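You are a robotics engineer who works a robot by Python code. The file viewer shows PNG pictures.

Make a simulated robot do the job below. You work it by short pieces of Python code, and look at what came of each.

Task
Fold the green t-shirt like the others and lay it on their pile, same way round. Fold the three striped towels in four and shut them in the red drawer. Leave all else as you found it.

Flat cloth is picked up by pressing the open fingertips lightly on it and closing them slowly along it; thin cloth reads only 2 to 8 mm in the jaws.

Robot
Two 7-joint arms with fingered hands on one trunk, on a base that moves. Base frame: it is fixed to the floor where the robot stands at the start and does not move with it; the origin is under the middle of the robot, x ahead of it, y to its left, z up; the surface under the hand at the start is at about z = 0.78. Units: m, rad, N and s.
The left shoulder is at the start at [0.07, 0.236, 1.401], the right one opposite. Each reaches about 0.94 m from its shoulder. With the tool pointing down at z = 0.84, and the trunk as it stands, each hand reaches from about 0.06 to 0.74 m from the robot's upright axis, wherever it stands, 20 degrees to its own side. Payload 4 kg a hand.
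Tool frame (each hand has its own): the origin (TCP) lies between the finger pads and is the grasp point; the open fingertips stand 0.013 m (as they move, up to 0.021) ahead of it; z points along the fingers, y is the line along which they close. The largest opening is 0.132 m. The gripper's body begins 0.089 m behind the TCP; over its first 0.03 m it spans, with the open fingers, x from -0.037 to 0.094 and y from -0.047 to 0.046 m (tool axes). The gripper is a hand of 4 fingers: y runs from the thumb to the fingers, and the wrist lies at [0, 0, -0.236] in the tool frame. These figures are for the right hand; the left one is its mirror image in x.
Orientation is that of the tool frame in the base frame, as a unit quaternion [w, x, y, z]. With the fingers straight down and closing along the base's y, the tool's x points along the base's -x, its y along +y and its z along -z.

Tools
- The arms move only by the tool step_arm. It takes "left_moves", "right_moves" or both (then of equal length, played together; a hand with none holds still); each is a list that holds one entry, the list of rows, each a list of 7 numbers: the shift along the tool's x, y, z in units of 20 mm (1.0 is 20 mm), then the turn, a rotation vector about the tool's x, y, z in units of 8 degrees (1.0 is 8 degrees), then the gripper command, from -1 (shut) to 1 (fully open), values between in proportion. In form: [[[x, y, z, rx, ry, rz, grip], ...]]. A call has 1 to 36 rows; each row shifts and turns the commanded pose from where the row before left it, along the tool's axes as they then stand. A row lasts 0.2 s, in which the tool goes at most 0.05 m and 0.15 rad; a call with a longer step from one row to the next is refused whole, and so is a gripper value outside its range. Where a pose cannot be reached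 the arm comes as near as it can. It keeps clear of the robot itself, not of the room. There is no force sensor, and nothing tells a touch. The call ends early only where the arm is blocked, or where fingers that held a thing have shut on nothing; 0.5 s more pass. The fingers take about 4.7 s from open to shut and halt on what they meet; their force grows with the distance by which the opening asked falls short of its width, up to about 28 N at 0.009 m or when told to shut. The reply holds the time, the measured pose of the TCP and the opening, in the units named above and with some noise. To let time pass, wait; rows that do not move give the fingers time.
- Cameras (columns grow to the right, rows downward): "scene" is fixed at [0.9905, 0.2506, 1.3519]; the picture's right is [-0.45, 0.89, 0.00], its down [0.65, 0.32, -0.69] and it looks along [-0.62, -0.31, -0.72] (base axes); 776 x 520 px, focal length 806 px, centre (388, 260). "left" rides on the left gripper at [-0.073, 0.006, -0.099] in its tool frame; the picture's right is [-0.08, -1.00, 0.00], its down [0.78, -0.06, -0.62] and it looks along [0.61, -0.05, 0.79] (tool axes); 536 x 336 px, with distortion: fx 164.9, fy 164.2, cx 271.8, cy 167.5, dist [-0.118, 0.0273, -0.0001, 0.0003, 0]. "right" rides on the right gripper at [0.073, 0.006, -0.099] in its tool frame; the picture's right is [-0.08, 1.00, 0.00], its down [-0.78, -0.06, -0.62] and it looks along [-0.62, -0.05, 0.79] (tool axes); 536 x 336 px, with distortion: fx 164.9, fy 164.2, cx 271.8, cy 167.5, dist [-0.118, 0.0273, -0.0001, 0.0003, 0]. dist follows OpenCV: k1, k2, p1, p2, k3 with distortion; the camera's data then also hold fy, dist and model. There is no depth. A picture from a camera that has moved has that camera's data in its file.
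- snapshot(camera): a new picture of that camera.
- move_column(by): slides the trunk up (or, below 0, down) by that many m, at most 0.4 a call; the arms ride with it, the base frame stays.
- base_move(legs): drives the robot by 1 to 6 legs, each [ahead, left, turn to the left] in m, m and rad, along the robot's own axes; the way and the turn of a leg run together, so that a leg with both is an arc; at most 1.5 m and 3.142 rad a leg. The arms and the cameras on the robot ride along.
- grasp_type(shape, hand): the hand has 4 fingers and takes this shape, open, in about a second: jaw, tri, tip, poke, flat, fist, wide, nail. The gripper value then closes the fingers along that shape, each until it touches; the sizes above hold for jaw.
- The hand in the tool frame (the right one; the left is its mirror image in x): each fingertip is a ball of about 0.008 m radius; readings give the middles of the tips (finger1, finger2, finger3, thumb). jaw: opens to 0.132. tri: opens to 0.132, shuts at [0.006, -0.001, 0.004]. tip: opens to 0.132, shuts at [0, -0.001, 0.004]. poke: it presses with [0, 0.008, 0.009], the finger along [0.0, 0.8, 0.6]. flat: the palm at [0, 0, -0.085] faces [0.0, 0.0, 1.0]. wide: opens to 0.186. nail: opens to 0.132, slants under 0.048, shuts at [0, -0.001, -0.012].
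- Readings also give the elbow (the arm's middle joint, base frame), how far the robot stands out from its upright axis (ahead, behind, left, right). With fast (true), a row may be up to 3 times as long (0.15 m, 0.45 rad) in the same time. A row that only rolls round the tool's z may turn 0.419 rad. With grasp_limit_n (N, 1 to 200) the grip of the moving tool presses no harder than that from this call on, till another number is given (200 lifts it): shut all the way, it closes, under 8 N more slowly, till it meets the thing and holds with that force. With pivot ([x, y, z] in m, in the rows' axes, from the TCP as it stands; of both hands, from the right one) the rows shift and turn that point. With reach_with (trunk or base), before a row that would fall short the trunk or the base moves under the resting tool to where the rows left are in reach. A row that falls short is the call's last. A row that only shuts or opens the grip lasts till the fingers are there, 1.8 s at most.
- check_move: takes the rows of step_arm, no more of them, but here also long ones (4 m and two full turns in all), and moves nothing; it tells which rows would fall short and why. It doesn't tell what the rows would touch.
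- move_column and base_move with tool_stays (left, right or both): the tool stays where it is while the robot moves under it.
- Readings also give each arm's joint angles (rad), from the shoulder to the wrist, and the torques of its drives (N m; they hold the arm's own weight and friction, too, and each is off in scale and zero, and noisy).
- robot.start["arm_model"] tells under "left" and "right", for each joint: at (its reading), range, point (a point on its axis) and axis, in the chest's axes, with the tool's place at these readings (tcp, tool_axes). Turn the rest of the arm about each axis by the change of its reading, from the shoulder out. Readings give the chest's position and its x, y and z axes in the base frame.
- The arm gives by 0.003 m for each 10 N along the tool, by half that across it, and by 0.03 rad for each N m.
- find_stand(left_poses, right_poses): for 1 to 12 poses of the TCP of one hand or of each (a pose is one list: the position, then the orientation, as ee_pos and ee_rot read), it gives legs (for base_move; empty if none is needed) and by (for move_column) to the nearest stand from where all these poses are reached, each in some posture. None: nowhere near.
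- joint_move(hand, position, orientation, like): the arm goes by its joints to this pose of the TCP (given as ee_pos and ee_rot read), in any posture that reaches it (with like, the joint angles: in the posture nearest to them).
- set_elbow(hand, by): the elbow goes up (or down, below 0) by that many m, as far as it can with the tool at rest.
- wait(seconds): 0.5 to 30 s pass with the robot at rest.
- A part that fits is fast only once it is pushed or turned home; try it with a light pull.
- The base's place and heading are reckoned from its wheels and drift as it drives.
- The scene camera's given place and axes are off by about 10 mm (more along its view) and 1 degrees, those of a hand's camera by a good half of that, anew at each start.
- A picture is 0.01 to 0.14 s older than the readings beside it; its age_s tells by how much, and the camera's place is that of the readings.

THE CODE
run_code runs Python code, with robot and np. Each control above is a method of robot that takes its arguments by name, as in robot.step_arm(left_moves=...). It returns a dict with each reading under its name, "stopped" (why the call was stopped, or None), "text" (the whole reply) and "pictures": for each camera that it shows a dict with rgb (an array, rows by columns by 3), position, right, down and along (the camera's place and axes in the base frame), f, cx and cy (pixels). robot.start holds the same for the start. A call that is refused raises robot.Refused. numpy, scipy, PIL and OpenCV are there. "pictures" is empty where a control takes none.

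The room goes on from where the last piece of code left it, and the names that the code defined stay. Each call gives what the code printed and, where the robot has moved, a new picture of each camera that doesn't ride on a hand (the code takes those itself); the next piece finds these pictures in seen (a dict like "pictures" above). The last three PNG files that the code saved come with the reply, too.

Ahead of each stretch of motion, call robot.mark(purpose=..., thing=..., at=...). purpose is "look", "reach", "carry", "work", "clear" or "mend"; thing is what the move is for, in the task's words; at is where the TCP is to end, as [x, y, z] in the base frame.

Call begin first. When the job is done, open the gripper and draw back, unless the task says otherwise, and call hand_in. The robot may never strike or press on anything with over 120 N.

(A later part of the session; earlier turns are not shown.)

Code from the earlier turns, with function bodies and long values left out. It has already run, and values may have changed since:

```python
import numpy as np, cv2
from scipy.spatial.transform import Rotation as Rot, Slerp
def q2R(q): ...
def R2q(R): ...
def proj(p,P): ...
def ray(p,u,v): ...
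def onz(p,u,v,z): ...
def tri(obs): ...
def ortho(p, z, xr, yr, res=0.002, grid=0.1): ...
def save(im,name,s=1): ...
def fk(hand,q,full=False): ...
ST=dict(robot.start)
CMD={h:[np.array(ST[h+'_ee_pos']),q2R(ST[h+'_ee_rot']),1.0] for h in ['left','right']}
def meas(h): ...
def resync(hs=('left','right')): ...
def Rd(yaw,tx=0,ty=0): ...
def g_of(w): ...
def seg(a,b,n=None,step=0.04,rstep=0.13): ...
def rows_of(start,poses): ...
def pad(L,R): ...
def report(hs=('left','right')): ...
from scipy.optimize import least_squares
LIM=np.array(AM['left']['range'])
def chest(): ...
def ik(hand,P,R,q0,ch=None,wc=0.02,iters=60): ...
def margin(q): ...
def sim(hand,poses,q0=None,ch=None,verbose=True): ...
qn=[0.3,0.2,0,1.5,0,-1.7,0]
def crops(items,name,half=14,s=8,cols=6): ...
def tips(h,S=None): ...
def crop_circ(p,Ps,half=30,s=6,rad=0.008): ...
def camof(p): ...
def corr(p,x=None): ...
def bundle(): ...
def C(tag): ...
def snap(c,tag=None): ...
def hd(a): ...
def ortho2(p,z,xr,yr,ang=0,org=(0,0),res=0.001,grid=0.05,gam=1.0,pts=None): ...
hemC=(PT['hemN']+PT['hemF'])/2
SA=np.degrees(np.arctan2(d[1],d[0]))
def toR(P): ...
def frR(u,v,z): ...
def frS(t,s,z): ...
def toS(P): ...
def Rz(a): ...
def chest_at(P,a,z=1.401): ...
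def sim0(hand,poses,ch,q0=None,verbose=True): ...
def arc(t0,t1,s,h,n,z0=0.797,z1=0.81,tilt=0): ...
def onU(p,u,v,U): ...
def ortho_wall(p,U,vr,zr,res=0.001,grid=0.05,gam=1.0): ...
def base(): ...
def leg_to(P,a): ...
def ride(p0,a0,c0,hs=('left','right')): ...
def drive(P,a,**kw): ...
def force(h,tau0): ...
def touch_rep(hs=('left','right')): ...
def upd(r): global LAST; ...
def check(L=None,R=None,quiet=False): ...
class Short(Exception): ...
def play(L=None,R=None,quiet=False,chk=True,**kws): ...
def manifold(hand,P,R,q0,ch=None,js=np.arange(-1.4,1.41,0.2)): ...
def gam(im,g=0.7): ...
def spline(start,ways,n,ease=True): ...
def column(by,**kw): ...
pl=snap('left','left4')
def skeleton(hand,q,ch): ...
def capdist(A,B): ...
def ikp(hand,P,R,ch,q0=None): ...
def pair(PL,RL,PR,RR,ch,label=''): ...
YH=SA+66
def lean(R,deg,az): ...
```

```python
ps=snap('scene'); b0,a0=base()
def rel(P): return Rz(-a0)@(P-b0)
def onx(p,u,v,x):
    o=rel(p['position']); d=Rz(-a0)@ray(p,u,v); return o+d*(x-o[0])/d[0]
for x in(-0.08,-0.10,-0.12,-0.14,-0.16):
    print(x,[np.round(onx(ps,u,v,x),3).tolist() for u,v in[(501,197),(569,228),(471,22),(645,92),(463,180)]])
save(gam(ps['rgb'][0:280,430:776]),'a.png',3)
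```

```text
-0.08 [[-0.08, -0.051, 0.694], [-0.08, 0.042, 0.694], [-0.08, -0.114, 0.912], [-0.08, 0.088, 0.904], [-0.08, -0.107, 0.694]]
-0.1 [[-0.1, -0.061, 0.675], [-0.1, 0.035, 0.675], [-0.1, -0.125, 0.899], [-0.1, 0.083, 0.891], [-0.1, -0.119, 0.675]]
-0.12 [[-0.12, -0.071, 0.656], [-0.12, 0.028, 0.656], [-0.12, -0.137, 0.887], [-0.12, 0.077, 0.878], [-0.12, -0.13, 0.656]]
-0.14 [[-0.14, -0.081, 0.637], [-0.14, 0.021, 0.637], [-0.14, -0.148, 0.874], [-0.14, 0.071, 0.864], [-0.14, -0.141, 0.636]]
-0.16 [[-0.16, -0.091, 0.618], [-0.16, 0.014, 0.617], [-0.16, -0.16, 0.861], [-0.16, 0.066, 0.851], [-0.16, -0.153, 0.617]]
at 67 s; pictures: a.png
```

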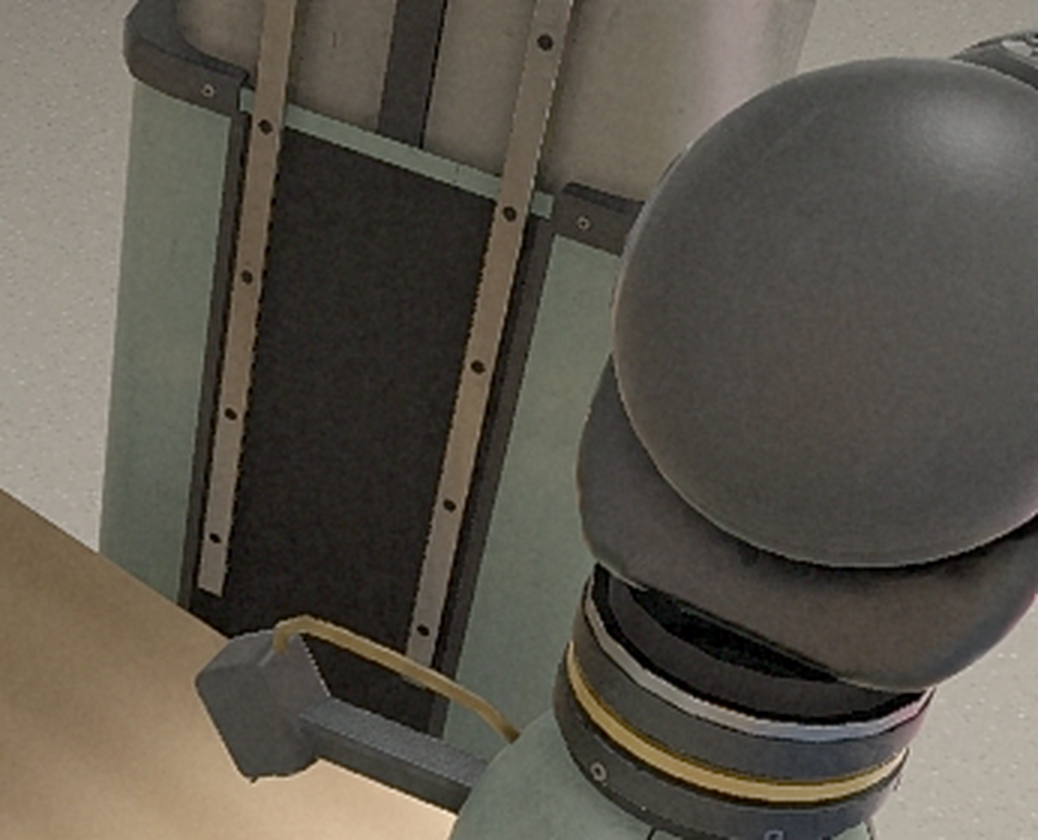

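```python
nL,nR=-0.086,0.080
RLt=lean(Rd(YH),20,SA-5); RRt=lean(Rd(YH),22,SA+40)
RLe=lean(Rd(YH),10,SA-60); RRe=lean(Rd(YH),14,SA+70)
for z in (1.35,):
    A=chest_at(frS(-0.465,0.305,0),SA+33,z); B=chest_at(frS(-0.47,0.13,0),SA+2,z); M=chest_at(frS(-0.47,0.22,0),SA+17,z)
    pair(frS(nL,0.63,0.795),Rd(YH),frS(nR,0.619,0.795),Rd(YH),A,'grasp')
    for ch,n in((A,'A'),(M,'M'),(B,'B')):
        pair(frS(nL,0.39,0.97),RLt,frS(nR,0.38,0.97),RRt,ch,'top '+n)
    pair(frS(nL,0.2,0.93),lean(Rd(YH),15,SA-20),frS(nR,0.19,0.93),lean(Rd(YH),18,SA+55),B,'down')
    pair(frS(nL,0.07,0.82),RLe,frS(nR,0.06,0.82),RRe,B,'end')
    pair(frS(nL,-0.04,0.82),RLe,frS(nR,-0.05,0.82),RRe,B,'brush')
print(toR(frS(-0.465,0.305,0)),toR(frS(-0.47,0.13,0)))
```

```text
grasp nL,nR 11 8 L [ 0.18 -0.07 -0.37  1.51  0.   -1.7   0.95] 0.31 R [ 0.8  -0.13 -0.38  0.59 -0.78 -1.31  0.54] 0.27 gap 0.021 range [-0.016  0.021]
top A nL,nR 10 9 L [ 0.18 -0.06 -1.    2.03  0.   -1.85  1.59] 0.16 R [ 0.   -0.07  0.06  2.2   0.   -1.82 -0.65] 0.18 gap 0.017 range [-0.011  0.021]
top M nL,nR 9 10 L [-0.03  0.09 -0.54  2.28  0.   -1.87  1.41] 0.14 R [ 0.3  -0.12 -0.42  1.79  0.   -1.73 -0.42] 0.28 gap 0.021 range [-0.007  0.021]
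top B nL,nR 7 3 L [ 0.02  0.74 -0.67  2.45  1.3  -1.91  0.78] 0.06 R [ 1.04 -0.3  -1.02  0.96 -1.3  -0.95  1.25] 0.1 gap 0.02 range [0.02  0.021]
down nL,nR 10 9 L [-0.11  0.12 -0.56  2.26  0.   -1.85  1.69] 0.16 R [ 0.41 -0.19 -0.62  1.54  1.04 -1.77 -1.47] 0.21 gap 0.009 range [0.009 0.009]
end nL,nR 11 11 L [ 0.03 -0.05 -0.84  1.74  0.52 -1.64  1.44] 0.35 R [ 0.22 -0.22 -0.12  1.49  0.52 -1.62 -1.48] 0.19 gap -0.015 range [-0.04  -0.006]
brush nL,nR 9 11 L [ 0.14 -0.22 -0.88  1.48  0.   -1.57  2.02] 0.18 R [ 0.29 -0.1  -0.03  1.46  1.04 -1.72 -2.09] 0.28 gap -0.058 range [-0.059 -0.018]
[0.222 0.186 0.   ] [0.252 0.013 0.   ]
at 67 s; pictures: none, as the robot has not moved
```

```python
NM=['upper','fore','wrist','palm','fing','cam']
def pair(PL,RL,PR,RR,ch,label=''):
    A=ikp('left',PL,RL,ch);B=ikp('right',PR,RR,ch)
    if not A or not B: print(label,'no IK',len(A),len(B)); return
    a=min(A,key=lambda q:abs(q[4]));b=min(B,key=lambda q:abs(q[4]))
    SL,SR=skeleton('left',a,ch),skeleton('right',b,ch)
    ds=sorted((round(capdist([x],[y]),3),NM[i],NM[j]) for i,x in enumerate(SL) for j,y in enumerate(SR))
    print(label,len(A),len(B),'L',np.round(a,2),round(margin(a),2),'R',np.round(b,2),round(margin(b),2),ds[:2])
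    return a,b
for (tb,sb,hb) in[(-0.53,0.055,33),(-0.50,0.05,10),(-0.47,0.13,2),(-0.52,0.0,20)]:
    B=chest_at(frS(tb,sb,0),SA+hb,1.35); print(tb,sb,hb,toR(frS(tb,sb,0)))
    for l1,l2 in[((0,0),(0,0)),((12,-90),(12,90)),((10,0),(20,70))]:
        pair(frS(nL,0.06,0.82),lean(Rd(YH),l1[0],SA+l1[1]),frS(nR,0.05,0.82),lean(Rd(YH),l2[0],SA+l2[1]),B,f'end {l1}{l2}')
    pair(frS(nL,-0.03,0.82),Rd(YH),frS(nR,-0.04,0.82),Rd(YH),B,'brush')
```

```text
-0.53 0.055 33 [ 0.208 -0.072  0.   ]
end (0, 0)(0, 0) no IK 0 11
end (12, -90)(12, 90) no IK 0 11
end (10, 0)(20, 70) 7 11 L [ 0.27 -0.31 -1.05  1.28  0.   -1.53  1.66] 0.09 R [ 0.2  -0.27  0.68  1.72  0.   -1.62 -1.24] 0.13 [(np.float64(-0.034), 'wrist', 'fore'), (np.float64(-0.029), 'palm', 'fore')]
brush no IK 0 11
-0.5 0.05 10 [ 0.238 -0.071  0.   ]
end (0, 0)(0, 0) 11 11 L [ 0.13 -0.12 -0.71  1.59  0.   -1.77  1.69] 0.23 R [ 0.37 -0.1  -0.25  1.31  0.   -1.7  -0.71] 0.3 [(np.float64(-0.025), 'wrist', 'fore'), (np.float64(-0.017), 'palm', 'fore')]
end (12, -90)(12, 90) 10 11 L [-0.01 -0.22 -0.47  1.66  0.   -1.7   1.45] 0.18 R [ 0.31 -0.21  0.01  1.38  0.   -1.65 -0.93] 0.19 [(np.float64(-0.01), 'cam', 'cam'), (np.float64(0.032), 'cam', 'palm')]
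end (10, 0)(20, 70) 11 10 L [ 0.13  0.01 -0.85  1.7   0.   -1.64  1.83] 0.36 R [ 0.22 -0.29  0.14  1.5   0.   -1.54 -1.08] 0.11 [(np.float64(-0.004), 'wrist', 'fore'), (np.float64(0.003), 'cam', 'cam')]
brush 11 11 L [ 0.22 -0.26 -0.84  1.38  0.   -1.72  1.85] 0.15 R [ 0.29 -0.03 -0.09  1.45  0.   -1.74 -0.88] 0.27 [(np.float64(-0.049), 'wrist', 'fore'), (np.float64(-0.043), 'palm', 'fore')]
-0.47 0.13 2 [0.252 0.013 0.   ]
end (0, 0)(0, 0) 11 11 L [ 0.11 -0.12 -0.79  1.61  0.   -1.78  1.91] 0.23 R [ 0.3  -0.09 -0.27  1.41  0.   -1.73 -0.84] 0.28 [(np.float64(-0.043), 'wrist', 'fore'), (np.float64(-0.036), 'palm', 'fore')]
end (12, -90)(12, 90) 11 11 L [-0.05 -0.18 -0.58  1.71  0.   -1.66  1.68] 0.22 R [ 0.25 -0.21  0.    1.46  0.   -1.7  -1.07] 0.19 [(np.float64(-0.01), 'cam', 'cam'), (np.float64(0.014), 'wrist', 'fore')]
end (10, 0)(20, 70) 11 11 L [ 0.15  0.02 -0.97  1.7   0.   -1.67  2.09] 0.33 R [ 0.18 -0.32  0.16  1.56  0.   -1.6  -1.24] 0.09 [(np.float64(-0.033), 'wrist', 'fore'), (np.float64(-0.027), 'palm', 'fore')]
brush 10 11 L [ 0.22 -0.29 -0.89  1.35  0.   -1.71  2.04] 0.11 R [ 0.25 -0.02 -0.1   1.5   0.   -1.75 -1.02] 0.25 [(np.float64(-0.067), 'wrist', 'fore'), (np.float64(-0.063), 'palm', 'fore')]
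-0.52 0.0 20 [ 0.228 -0.124  0.   ]
end (0, 0)(0, 0) 11 11 L [ 0.21 -0.19 -0.72  1.46  0.   -1.74  1.54] 0.21 R [ 0.37 -0.06 -0.14  1.33  0.   -1.7  -0.65] 0.3 [(np.float64(-0.016), 'wrist', 'fore'), (np.float64(-0.008), 'palm', 'fore')]
end (12, -90)(12, 90) 10 11 L [ 0.09 -0.28 -0.47  1.51  0.   -1.7   1.31] 0.12 R [ 0.31 -0.17  0.12  1.41  0.   -1.65 -0.87] 0.23 [(np.float64(-0.01), 'cam', 'cam'), (np.float64(0.032), 'cam', 'palm')]
end (10, 0)(20, 70) 11 10 L [ 0.17 -0.07 -0.83  1.6   0.   -1.61  1.64] 0.33 R [ 0.23 -0.26  0.24  1.53  0.   -1.53 -1.01] 0.14 [(np.float64(0.003), 'cam', 'cam'), (np.float64(0.008), 'wrist', 'fore')]
brush 9 11 L [ 0.26 -0.32 -0.86  1.28  0.   -1.69  1.7 ] 0.09 R [ 0.27  0.    0.01  1.48  0.   -1.75 -0.82] 0.26 [(np.float64(-0.039), 'wrist', 'fore'), (np.float64(-0.033), 'palm', 'fore')]
at 67 s; pictures: none, as the robot has not moved
```

```python
YL,YR=SA-82,SA+72
A=chest_at(frS(-0.465,0.305,0),SA+33,1.35); B=chest_at(frS(-0.49,0.09,0),SA+6,1.35)
pair(frS(nL,0.63,0.795),Rd(YL),frS(nR,0.619,0.795),Rd(YR),A,'grasp')
RLt=lean(Rd(YL),20,SA-15); RRt=lean(Rd(YR),24,SA+50)
RLe=lean(Rd(YL),13,SA-90); RRe=lean(Rd(YR),13,SA+90)
for ch,n in((A,'A'),(B,'B')): pair(frS(nL,0.36,0.97),RLt,frS(nR,0.35,0.97),RRt,ch,'top '+n)
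pair(frS(nL,0.06,0.82),RLe,frS(nR,0.05,0.82),RRe,B,'end')
pair(frS(nL,-0.02,0.82),RLe,frS(nR,-0.03,0.82),RRe,B,'brush')
```

```text
grasp 11 8 L [ 0.18 -0.07 -0.37  1.51  0.   -1.7  -1.63] 0.31 R [ 0.64 -0.21 -0.28  0.8   0.   -1.47 -0.33] 0.19 [(np.float64(0.028), 'wrist', 'wrist'), (np.float64(0.031), 'palm', 'cam')]
top A 9 7 L [ 0.14 -0.11 -1.    2.    0.   -1.83 -0.99] 0.18 R [ 0.   -0.25  0.27  2.24  0.   -1.83 -1.  ] 0.16 [(np.float64(0.02), 'palm', 'fore'), (np.float64(0.023), 'fing', 'fore')]
top B 7 4 L [-0.13 -0.21  0.15  2.36  0.   -1.91 -1.74] 0.1 R [ 0.54 -0.4  -0.51  1.24 -0.26 -1.49 -0.26] 0.0 [(np.float64(0.03), 'fing', 'cam'), (np.float64(0.045), 'palm', 'cam')]
end 11 11 L [-0.04 -0.22 -0.49  1.69  0.   -1.67 -1.05] 0.18 R [ 0.29 -0.22  0.04  1.41  0.   -1.67 -1.12] 0.18 [(np.float64(0.03), 'wrist', 'fore'), (np.float64(0.032), 'palm', 'fore')]
brush 11 11 L [ 0.05 -0.28 -0.64  1.52  0.   -1.61 -0.88] 0.12 R [ 0.28 -0.18  0.19  1.47  0.   -1.72 -1.29] 0.22 [(np.float64(0.003), 'wrist', 'fore'), (np.float64(0.005), 'palm', 'fore')]
at 67 s; pictures: none, as the robot has not moved
```

```python
robot.mark(purpose='reach',thing='green t-shirt, both shoulders',at=[float(v) for v in frS(nR,0.619,0.795)])
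drive(frS(-0.465,0.305,0),SA+33,tool_stays='left'); resync()
gw=g_of(0.055)
Lp=spline(CMD['left'],[(frS(nL,0.625,0.84),Rd(YL),gw)],14)
Rp=spline(CMD['right'],[(frS(0.07,0.48,0.885),lean(Rd(SA+60),8,SA+50),gw),(frS(nR,0.605,0.84),Rd(YR),gw)],14)
try: play(Lp,Rp)
except Short: pass
pl=snap('left');pr=snap('right')
save(gam(np.hstack([pl['rgb'],pr['rgb']])),'a.png',1.6)
save(np.hstack([ortho2(pl,0.787,(-0.2,0.25),(0.4,0.8),SA,hemC,res=0.0006,gam=0.7),ortho2(pr,0.787,(-0.2,0.25),(0.4,0.8),SA,hemC,res=0.0006,gam=0.7)]),'b.png')
```

```text
base [0.221 0.182 0.   ] 23.78 wanted [0.222 0.186 0.   ] 23.57
left [0.6677 0.2375 0.8986] err mm [ 0.5  0.3 -1.4] rot err deg [ 0.1 -0.   0.3] w 0.0484 q [ 0.08 -0.12 -0.57  1.88 -0.18 -1.92  0.17]
right [0.7048 0.0134 0.8895] err mm [-0.6  1.5 -0.5] rot err deg [ 0.1 -0.  -0.1] w 0.0486 q [-0.32  0.12 -0.09  2.3   0.26 -1.83 -0.12]
left [0.6993 0.3486 0.8397] err mm [-0.5  0.3 -0.3] rot err deg [0.  0.3 0.2] w 0.054 q [ 0.17 -0.15 -0.23  1.61 -0.41 -1.84 -1.36]
right [0.8599 0.3019 0.8401] err mm [-0.4  0.5  0.1] rot err deg [-0.  -0.1 -0.1] w 0.054 q [ 0.57 -0.19 -0.29  1.05  0.04 -1.65 -0.37]
at 75 s; pictures: scene, a.png, b.png
```

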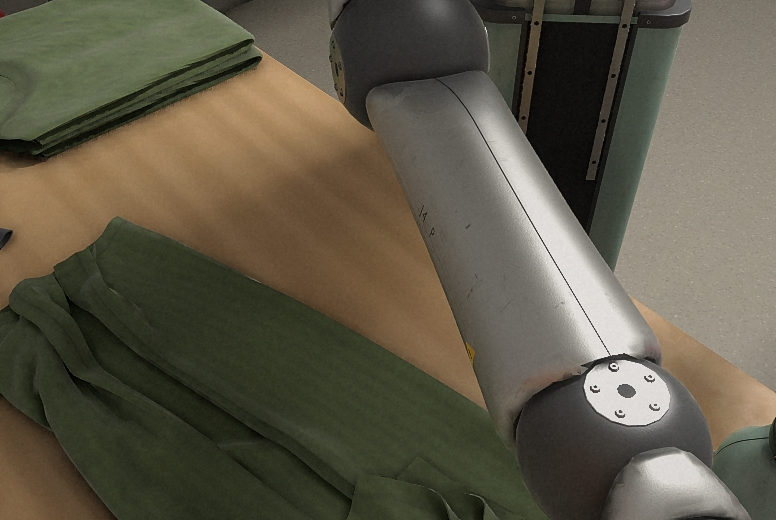

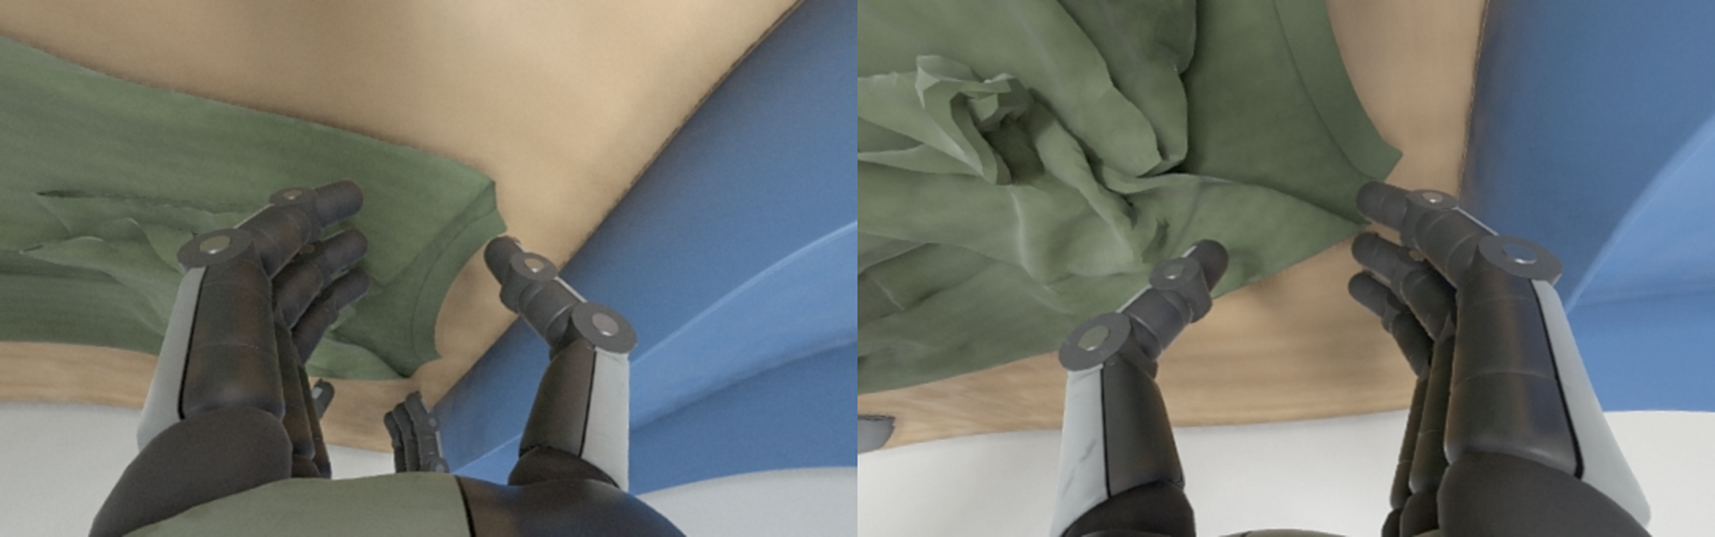

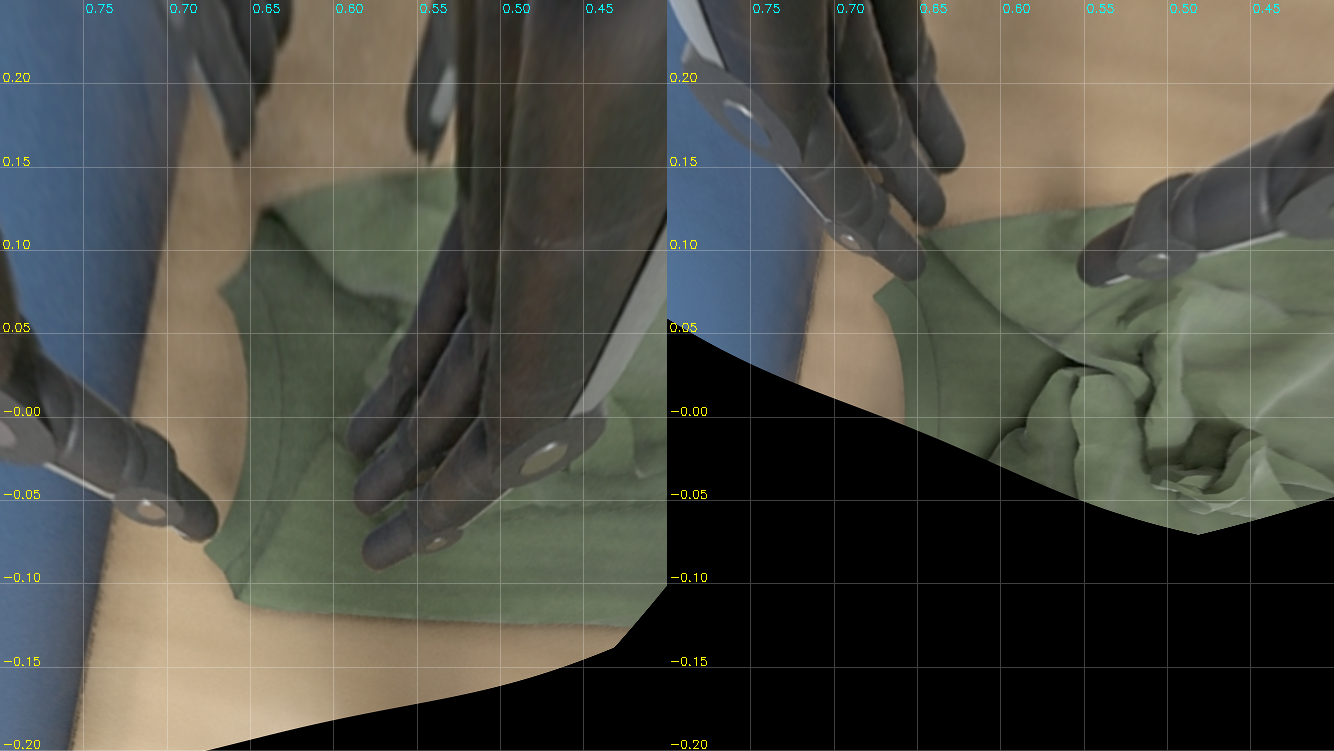

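```python
cL=np.array([-0.080,0.631]); cR=np.array([0.083,0.619])
T0={h:np.array(ST[h+'_joint torques']) for h in['left','right']}
Lp=spline(CMD['left'],[(frS(*cL,0.81),Rd(YL,-4.5),gw),(frS(*cL,0.796),Rd(YL,-4.5),gw)],5)
Rp=spline(CMD['right'],[(frS(*cR,0.81),Rd(YR,1),gw),(frS(*cR,0.796),Rd(YR,1),gw)],5)
play(Lp,Rp); touch_rep()
save(gam(np.hstack([snap('left')['rgb'],snap('right')['rgb']])),'a.png',1.6)
```

```text
left [0.7062 0.3541 0.7996] err mm [-0.5  0.8  3.6] rot err deg [ 0.1 -0.2 -0.1] w 0.0541 q [ 0.18 -0.15 -0.2   1.49 -0.24 -1.71 -1.55]
right [0.8654 0.3159 0.7986] err mm [-0.1  1.2  2.6] rot err deg [ 0.1 -0.2 -0.1] w 0.0542 q [ 0.66 -0.22 -0.28  0.78  0.04 -1.48 -0.36]
left z 0.7996 dz 3.6 F [-3.8  1.5 11. ] w 0.0541 tips [[35.3, 6.1], [35.1, 4.9], [33.9, 4.9], [-36.6, 2.8]] tipz [0.7881 0.7894 0.7894 0.786 ]
right z 0.7986 dz 2.6 F [0.1 0.1 2.7] w 0.0542 tips [[35.0, 4.9], [35.2, 4.8], [34.6, 5.4], [-36.8, 4.2]] tipz [0.7852 0.7853 0.7847 0.7869]
at 77 s; pictures: scene, a.png
```

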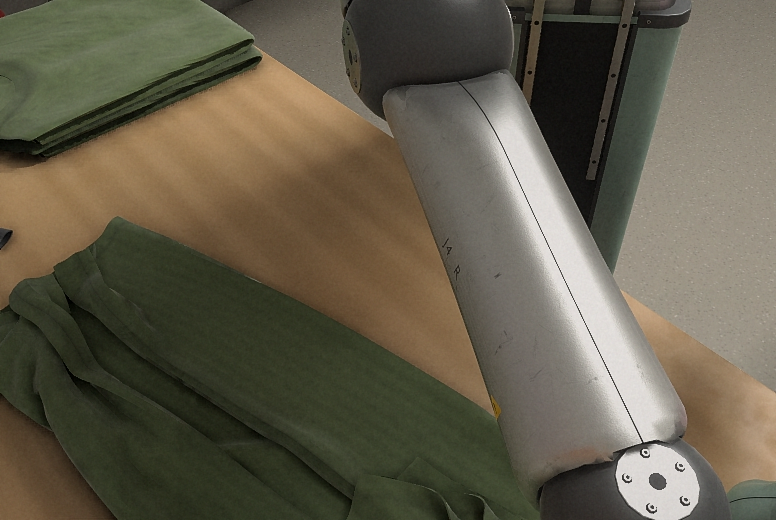

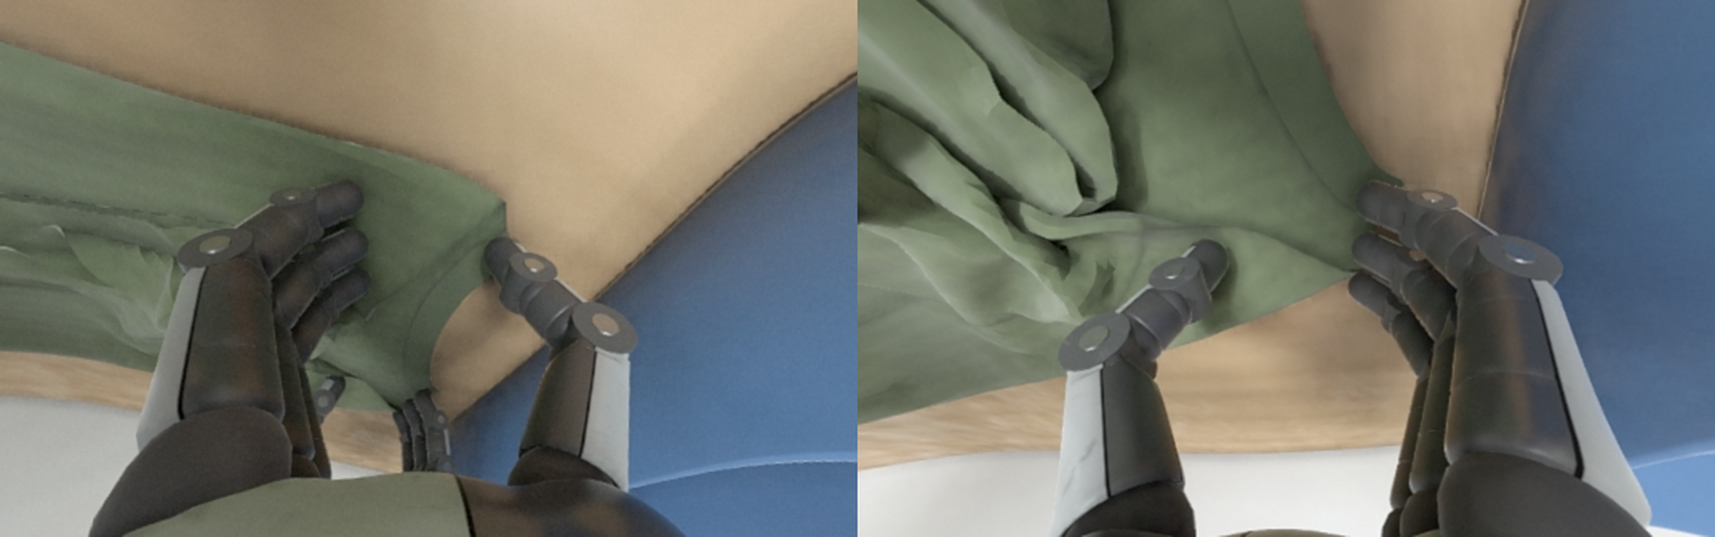

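```python
robot.mark(purpose='work',thing='green t-shirt, pinch the shoulders',at=[float(v) for v in frS(0.075,0.595,0.796)])
def d2(psi): return np.array([np.cos(np.radians(psi)),np.sin(np.radians(psi))])
eL=cL+0.022*d2(-82); eR=cR-0.026*d2(72)
Lp=seg(CMD['left'],(frS(*eL,0.7965),Rd(YL,-5),-1),n=12)
Rp=seg(CMD['right'],(frS(*eR,0.7955),Rd(YR,-1),-1),n=12)
play(Lp,Rp); touch_rep()
im1=gam(np.hstack([snap('left')['rgb'][70:240,120:420],snap('right')['rgb'][70:240,120:420]]))
robot.mark(purpose='work',thing='green t-shirt, fold it in half',at=[float(v) for v in frS(nR,0.05,0.82)])
Lp=spline(CMD['left'],[(frS(nL+0.004,0.57,0.86),lean(Rd(YL),6,SA-15),-1)],5)
Rp=spline(CMD['right'],[(frS(nR-0.003,0.555,0.86),lean(Rd(YR),7,SA+50),-1)],5)
try: play(Lp,Rp)
except Short: pass
touch_rep()
im2=gam(np.hstack([snap('left')['rgb'][70:240,120:420],snap('right')['rgb'][70:240,120:420]]))
save(np.vstack([im1,im2]),'a.png',2.6)
```

```text
left [0.7058 0.3326 0.7975] err mm [-0.4  1.3  1. ] rot err deg [ 0.4 -0.1 -0.2] w 0.0081 q [ 0.17 -0.16 -0.24  1.5  -0.23 -1.71 -1.52]
right [0.8532 0.2927 0.7974] err mm [-0.4  1.1  1.9] rot err deg [ 0.3 -0.2  0. ] w 0.0072 q [ 0.52 -0.18 -0.28  1.02  0.03 -1.54 -0.38]
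left z 0.7975 dz 1.0 F [1.3 4.  2.1] w 0.0081 tips [[0.7, 0.5], [12.5, 5.4], [7.7, 2.3], [-3.9, -1.1]] tipz [0.789  0.7851 0.7878 0.7903]
right z 0.7974 dz 1.9 F [0.4 2.9 4. ] w 0.0072 tips [[2.4, 1.7], [15.1, 4.9], [5.2, 2.0], [-1.8, -1.9]] tipz [0.7877 0.7848 0.7875 0.7913]
left [0.694  0.2935 0.8601] err mm [-0.7  0.1  0.1] rot err deg [ 0.   0.2 -0.1] w 0.0055 q [ 0.09 -0.14 -0.38  1.76 -0.22 -1.8  -1.41]
right [0.8483 0.2525 0.8603] err mm [-0.8 -0.1  0.3] rot err deg [ 0.4 -0.  -0. ] w 0.0023 q [ 0.35 -0.1  -0.26  1.45  0.01 -1.69 -0.4 ]
left z 0.8601 dz 0.1 F [2.6 3.3 0.5] w 0.0055 tips [[-2.8, 0.1], [14.1, 5.5], [5.8, 1.7], [-2.6, -1.4]] tipz [0.8498 0.8472 0.8528 0.8533]
right z 0.8603 dz 0.3 F [0.7 3.9 1. ] w 0.0023 tips [[-0.2, 0.1], [15.8, 7.2], [0.6, 0.6], [-0.1, -1.3]] tipz [0.8512 0.847  0.8528 0.8536]
at 82 s; pictures: scene, a.png
```

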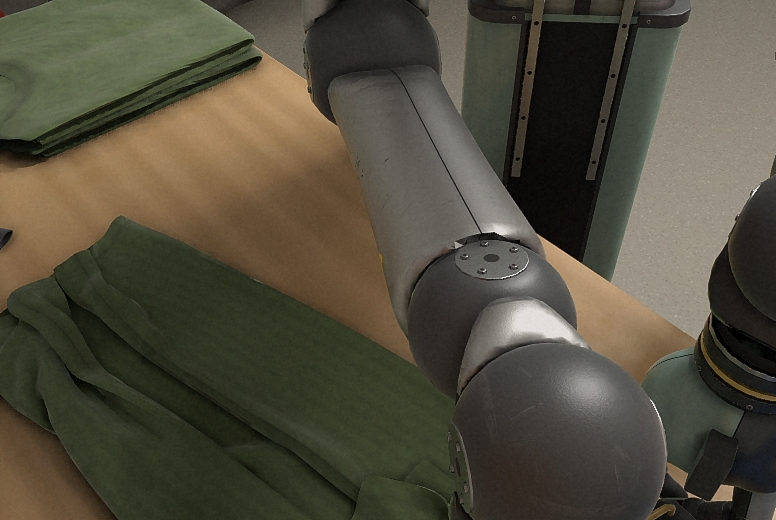

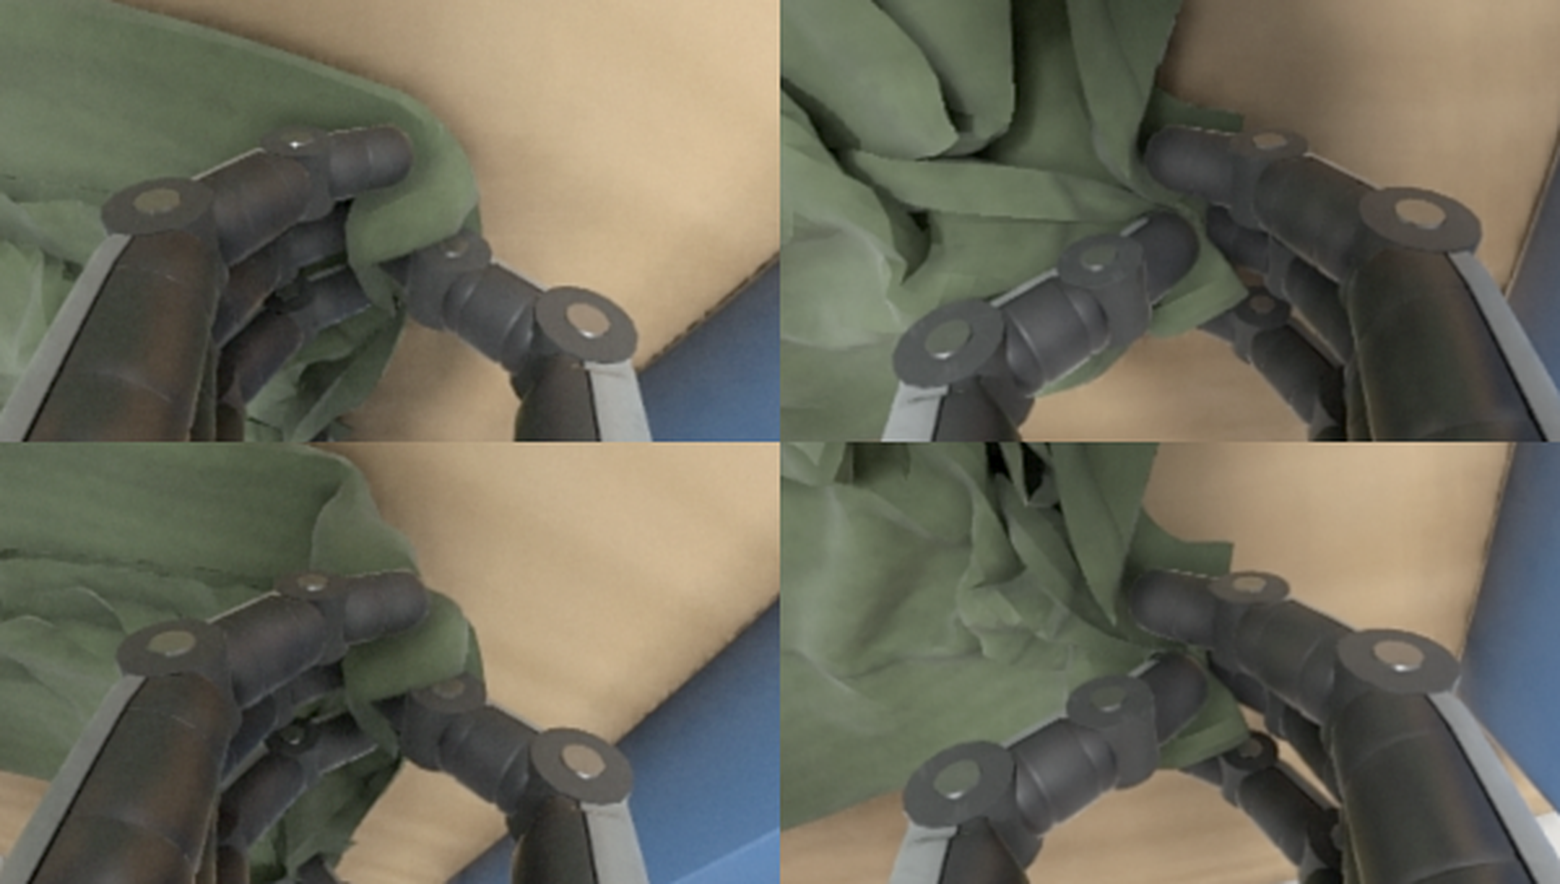

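```python
Lp=spline(CMD['left'],[(frS(nL+0.003,0.47,0.935),lean(Rd(YL),15,SA-15),-1),(frS(nL+0.003,0.36,0.965),RLt,-1)],10)
Rp=spline(CMD['right'],[(frS(nR-0.003,0.457,0.935),lean(Rd(YR),18,SA+50),-1),(frS(nR-0.003,0.347,0.965),RRt,-1)],10)
play(Lp,Rp)
im1=gam(np.hstack([snap('left')['rgb'],snap('right')['rgb']]))
save(im1,'a.png',1.6)
```

```text
left [0.6587 0.0869 0.9657] err mm [-0.7  0.5  0.7] rot err deg [ 0.1 -0.  -0.2] w 0.0052 q [ 0.13 -0.11 -0.99  2.   -0.03 -1.82 -0.98]
right [0.8147 0.0467 0.9644] err mm [-0.4 -0.7 -0.6] rot err deg [-0.  -0.1  0.2] w 0.0 q [-0.04 -0.17  0.18  2.26  0.2  -1.82 -1.09]
at 85 s; pictures: scene, a.png
```

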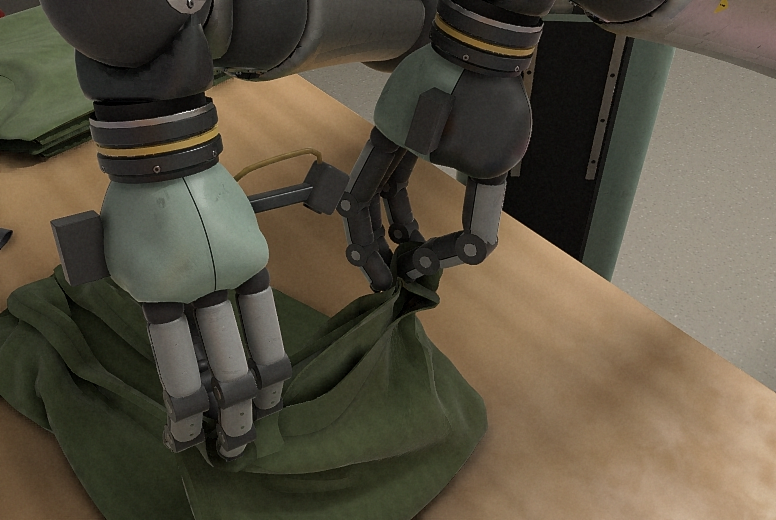

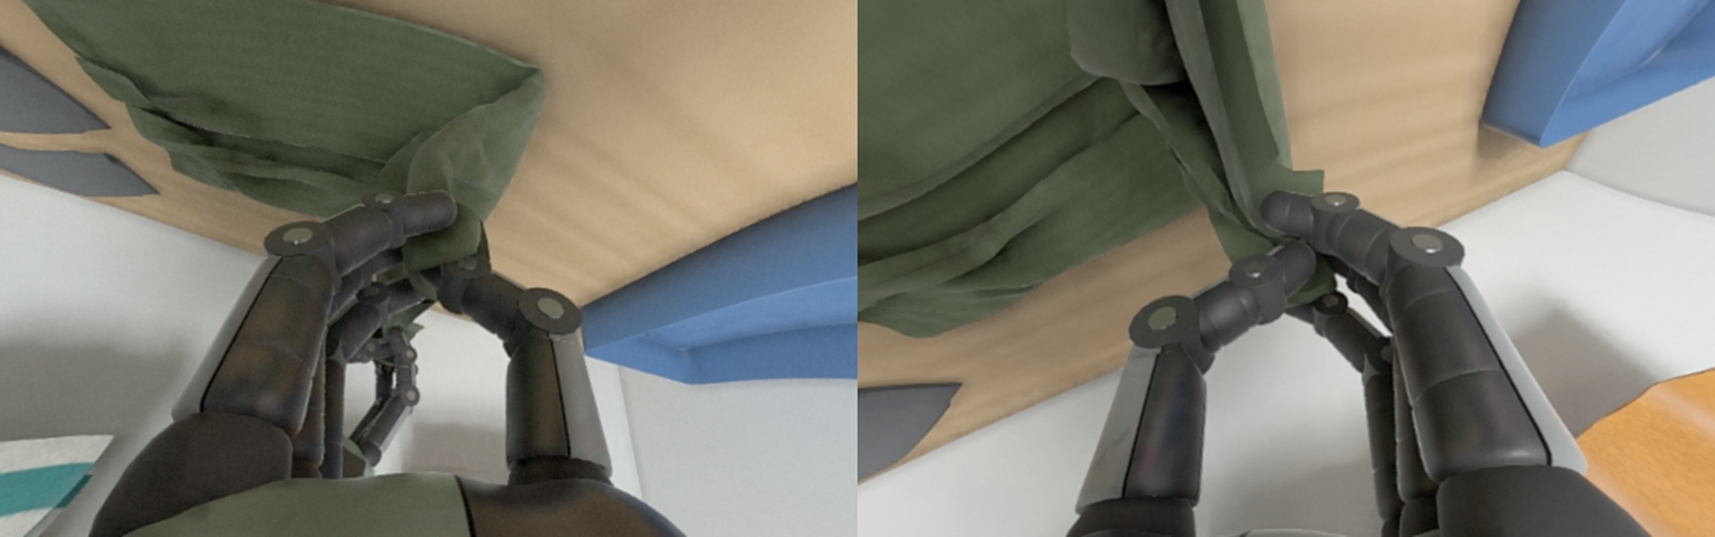

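```python
drive(frS(-0.495,0.09,0),SA+10,tool_stays='both'); resync()
tL,tR=-0.092,0.088
Lp=spline(CMD['left'],[(frS(tL+0.003,0.22,0.93),lean(Rd(YL),16,SA-50),-1),(frS(tL,0.12,0.865),lean(Rd(YL),14,SA-80),-1),(frS(tL,0.085,0.838),RLe,-1)],11)
Rp=spline(CMD['right'],[(frS(tR-0.003,0.21,0.93),lean(Rd(YR),20,SA+70),-1),(frS(tR,0.112,0.865),lean(Rd(YR),15,SA+85),-1),(frS(tR,0.078,0.838),RRe,-1)],11)
try: play(Lp,Rp)
except Short: pass
save(gam(np.hstack([snap('left')['rgb'],snap('right')['rgb']])),'a.png',1.6)
save(ortho2(snap('scene'),0.80,(-0.35,0.2),(-0.2,0.7),SA,hemC,gam=0.7),'c.png')
```

```text
base [0.24  0.076 0.   ] 11.86 wanted [ 0.235 -0.031  0.   ] 0.57
left [0.6579 0.0858 0.9649] err mm [-1.5 -0.6 -0.1] rot err deg [ 0.1 -0.1 -0.2] w 0.0052 q [-0.04 -0.   -0.56  2.22  0.02 -1.85 -1.28]
right [0.814  0.0449 0.9649] err mm [-1.1 -2.5 -0.1] rot err deg [ 0.   0.1 -0.5] w 0.0 q [ 0.19 -0.12 -0.29  1.91  0.12 -1.72 -0.7 ]
left hand would fall short: row 7, 8, 9, 10, 11 (row 7: the arm would meet the robot's body; short by 0.022 m and 0.017 rad; the last pose is in reach with the trunk moved by -0.25 m; with reach_with the robot looks for a place from which the rows are in reach)
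at 88 s; pictures: scene, a.png, c.png
```

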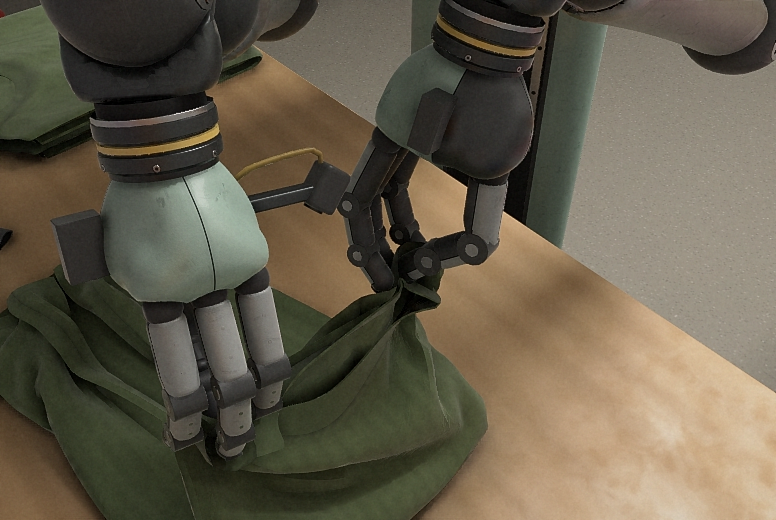

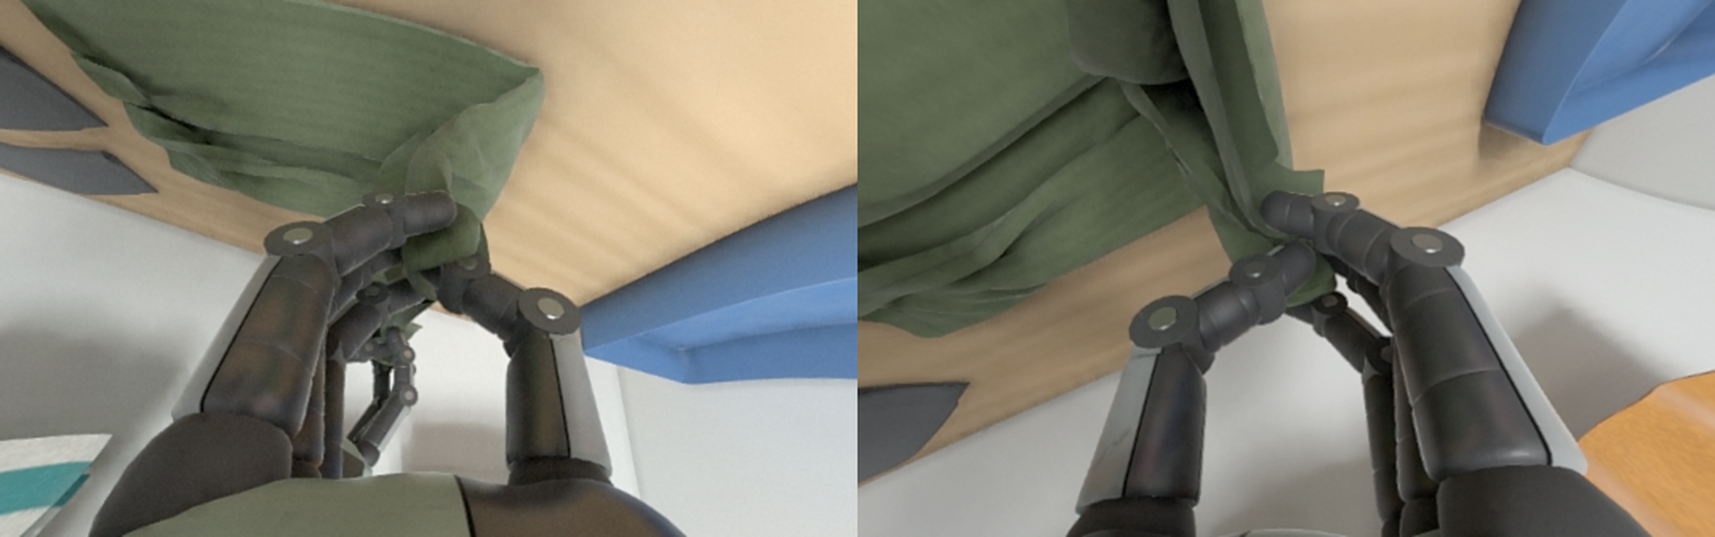

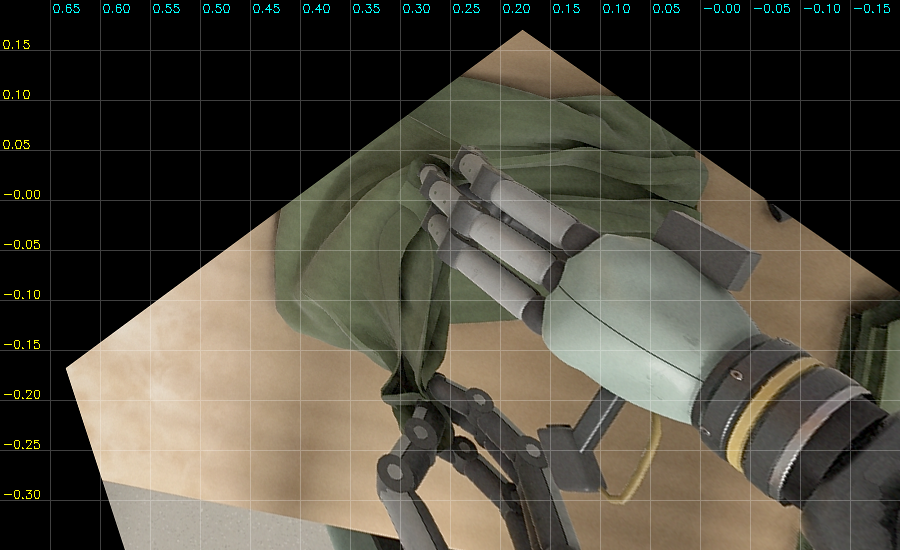

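```python
print('\n'.join(l for l in LAST['text'].split('\n') if not any(k in l for k in('fingertips','torques','_ee_','chest'))))
```

```text
time: 87.9
left_grip_width: 0.0052
left_shape: jaw
left_joint angles: [-0.035, -0.003, -0.555, 2.225, 0.023, -1.847, -1.278]
left_elbow: [0.2892, 0.2179, 1.0029]
right_grip_width: 0.0
right_shape: jaw
right_joint angles: [0.19, -0.122, -0.29, 1.913, 0.122, -1.719, -0.696]
right_elbow: [0.45, -0.159, 1.0191]
trunk travel left (down, up): [-0.83, 0.11]
robot x, y, heading: [0.2512, -0.014, 0.207]
stands out: [0.6, 0.29, 0.3, 0.3]
cut short: leg 1
at 88 s; pictures: none, as the robot has not moved
```

```python
Lp=spline(CMD['left'],[(frS(tL+0.004,0.25,0.945),lean(Rd(YL),17,SA-50),-1)],5)
Rp=spline(CMD['right'],[(frS(tR-0.004,0.24,0.945),lean(Rd(YR),21,SA+65),-1)],5)
play(Lp,Rp)
drive(frS(-0.49,0.075,0),SA+5,tool_stays='both'); resync()
Lp=spline(CMD['left'],[(frS(tL,0.125,0.87),lean(Rd(YL),14,SA-80),-1),(frS(tL,0.085,0.84),RLe,-1)],8)
Rp=spline(CMD['right'],[(frS(tR,0.117,0.87),lean(Rd(YR),15,SA+85),-1),(frS(tR,0.078,0.84),RRe,-1)],8)
try: play(Lp,Rp)
except Short: pass
save(gam(np.hstack([snap('left')['rgb'],snap('right')['rgb']])),'a.png',1.6)
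save(ortho2(snap('scene'),0.80,(-0.35,0.2),(-0.2,0.7),SA,hemC,gam=0.7),'c.png')
```

```text
left [ 0.6371 -0.0231  0.9453] err mm [ 0.7 -1.8  0.3] rot err deg [ 0.3 -0.1 -0.3] w 0.0052 q [ 0.01 -0.13 -0.74  2.04  0.17 -1.88 -1.24]
right [ 0.8028 -0.0608  0.9442] err mm [-1.6 -1.5 -0.8] rot err deg [0.2 0.  0. ] w 0.0 q [ 0.13 -0.16 -0.01  1.98  0.34 -1.86 -1.18]
base [0.242 0.069 0.   ] 10.94 wanted [ 0.243 -0.044  0.   ] -4.43
left [ 0.6371 -0.0219  0.9448] err mm [ 0.7 -0.6 -0.2] rot err deg [ 0.2  0.1 -0.1] w 0.0052 q [-0.   -0.12 -0.7   2.06  0.17 -1.88 -1.25]
right [ 0.8034 -0.0598  0.9442] err mm [-1.  -0.5 -0.8] rot err deg [ 0.2  0.4 -0. ] w 0.0 q [ 0.15 -0.16 -0.04  1.96  0.33 -1.85 -1.16]
left hand would fall short: row 4, 5, 6, 7, 8 (row 4: the arm would meet the robot's body; short by 0.021 m and 0.017 rad; the last pose is in reach with the trunk moved by -0.3 m; with reach_with the robot looks for a place from which the rows are in reach)
at 91 s; pictures: scene, a.png, c.png
```

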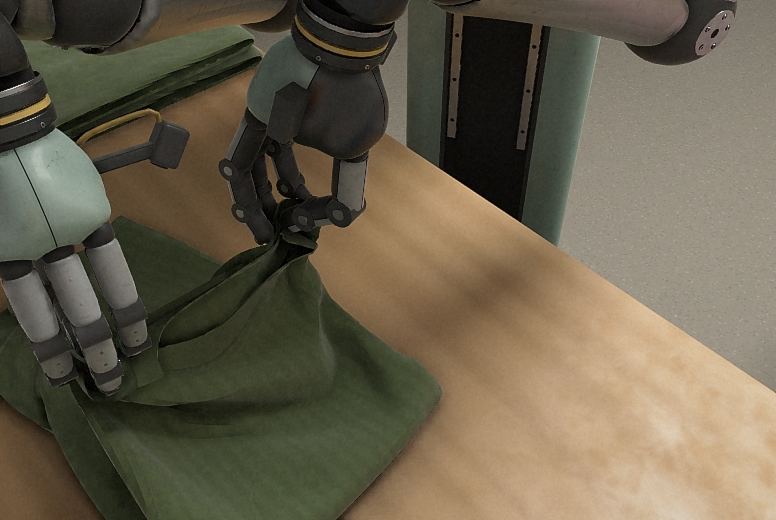

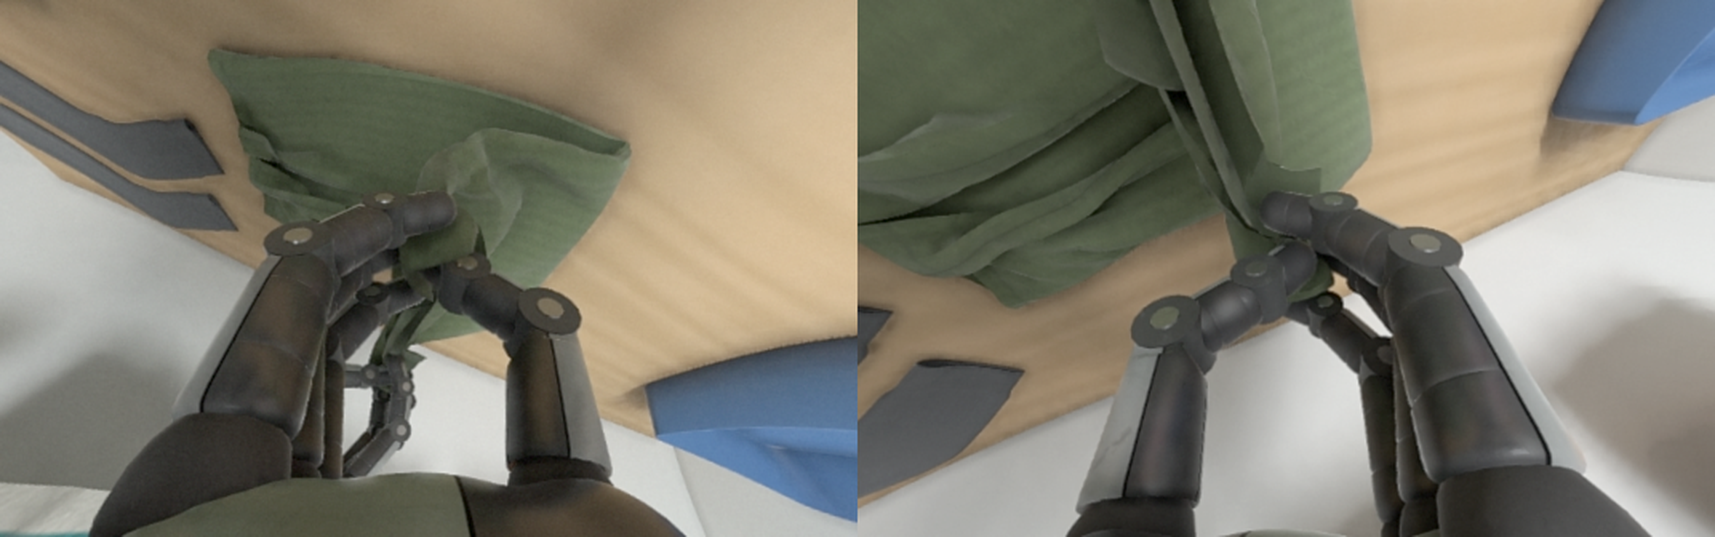

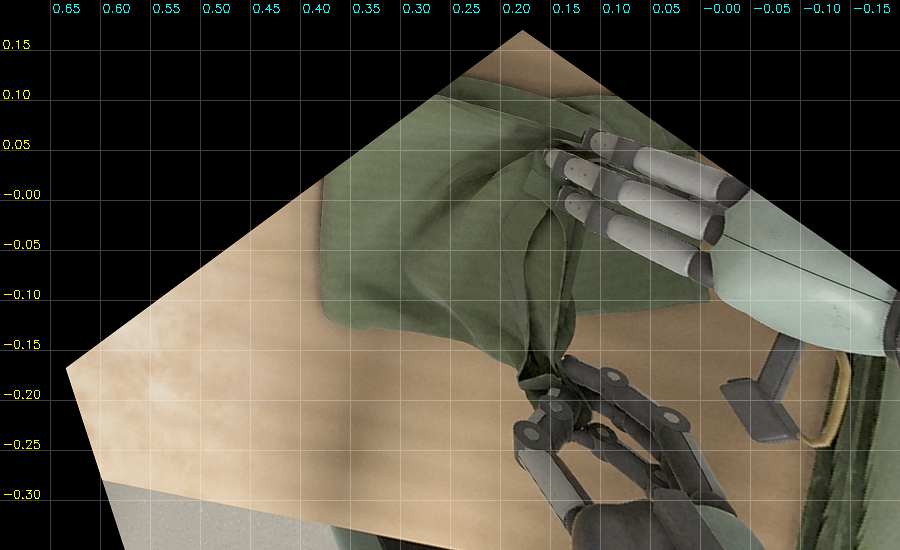

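```python
print('\n'.join(l for l in LAST['text'].split('\n') if not any(k in l for k in('fingertips','torques','_ee_','chest'))))
b0,a0=base(); print(toS(b0),a0-SA)
ch=(np.array(ST['chest position']),Rz(a0))
SL,SR=skeleton('left',ST['left_joint angles'],ch),skeleton('right',ST['right_joint angles'],ch)
print(sorted((round(capdist([x],[y]),3),NM[i],NM[j]) for i,x in enumerate(SL) for j,y in enumerate(SR))[:4])
r=robot.find_stand(left_poses=[list(frS(tL,0.085,0.84))+R2q(RLe),list(frS(tL,-0.02,0.83))+R2q(RLe)],right_poses=[list(frS(tR,0.078,0.84))+R2q(RRe),list(frS(tR,-0.03,0.83))+R2q(RRe)]); print(r['text'])
```

```text
time: 90.7
left_grip_width: 0.0052
left_shape: jaw
left_joint angles: [-0.002, -0.12, -0.703, 2.061, 0.173, -1.885, -1.251]
left_elbow: [0.3082, 0.168, 1.009]
right_grip_width: 0.0
right_shape: jaw
right_joint angles: [0.147, -0.162, -0.044, 1.955, 0.332, -1.852, -1.157]
right_elbow: [0.4318, -0.166, 1.0167]
trunk travel left (down, up): [-0.83, 0.11]
robot x, y, heading: [0.251, -0.0221, 0.191]
stands out: [0.58, 0.29, 0.3, 0.3]
cut short: leg 1
[-0.468  0.186  0.   ] 20.374661892098672
[(np.float64(0.041), 'fing', 'cam'), (np.float64(0.046), 'palm', 'cam'), (np.float64(0.047), 'palm', 'fore'), (np.float64(0.05), 'fing', 'fore')]
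legs: [[-0.075, -0.15, 0.0], [0.0, 0.0, -0.262]]
by: -0.1
at 91 s; pictures: scene
```

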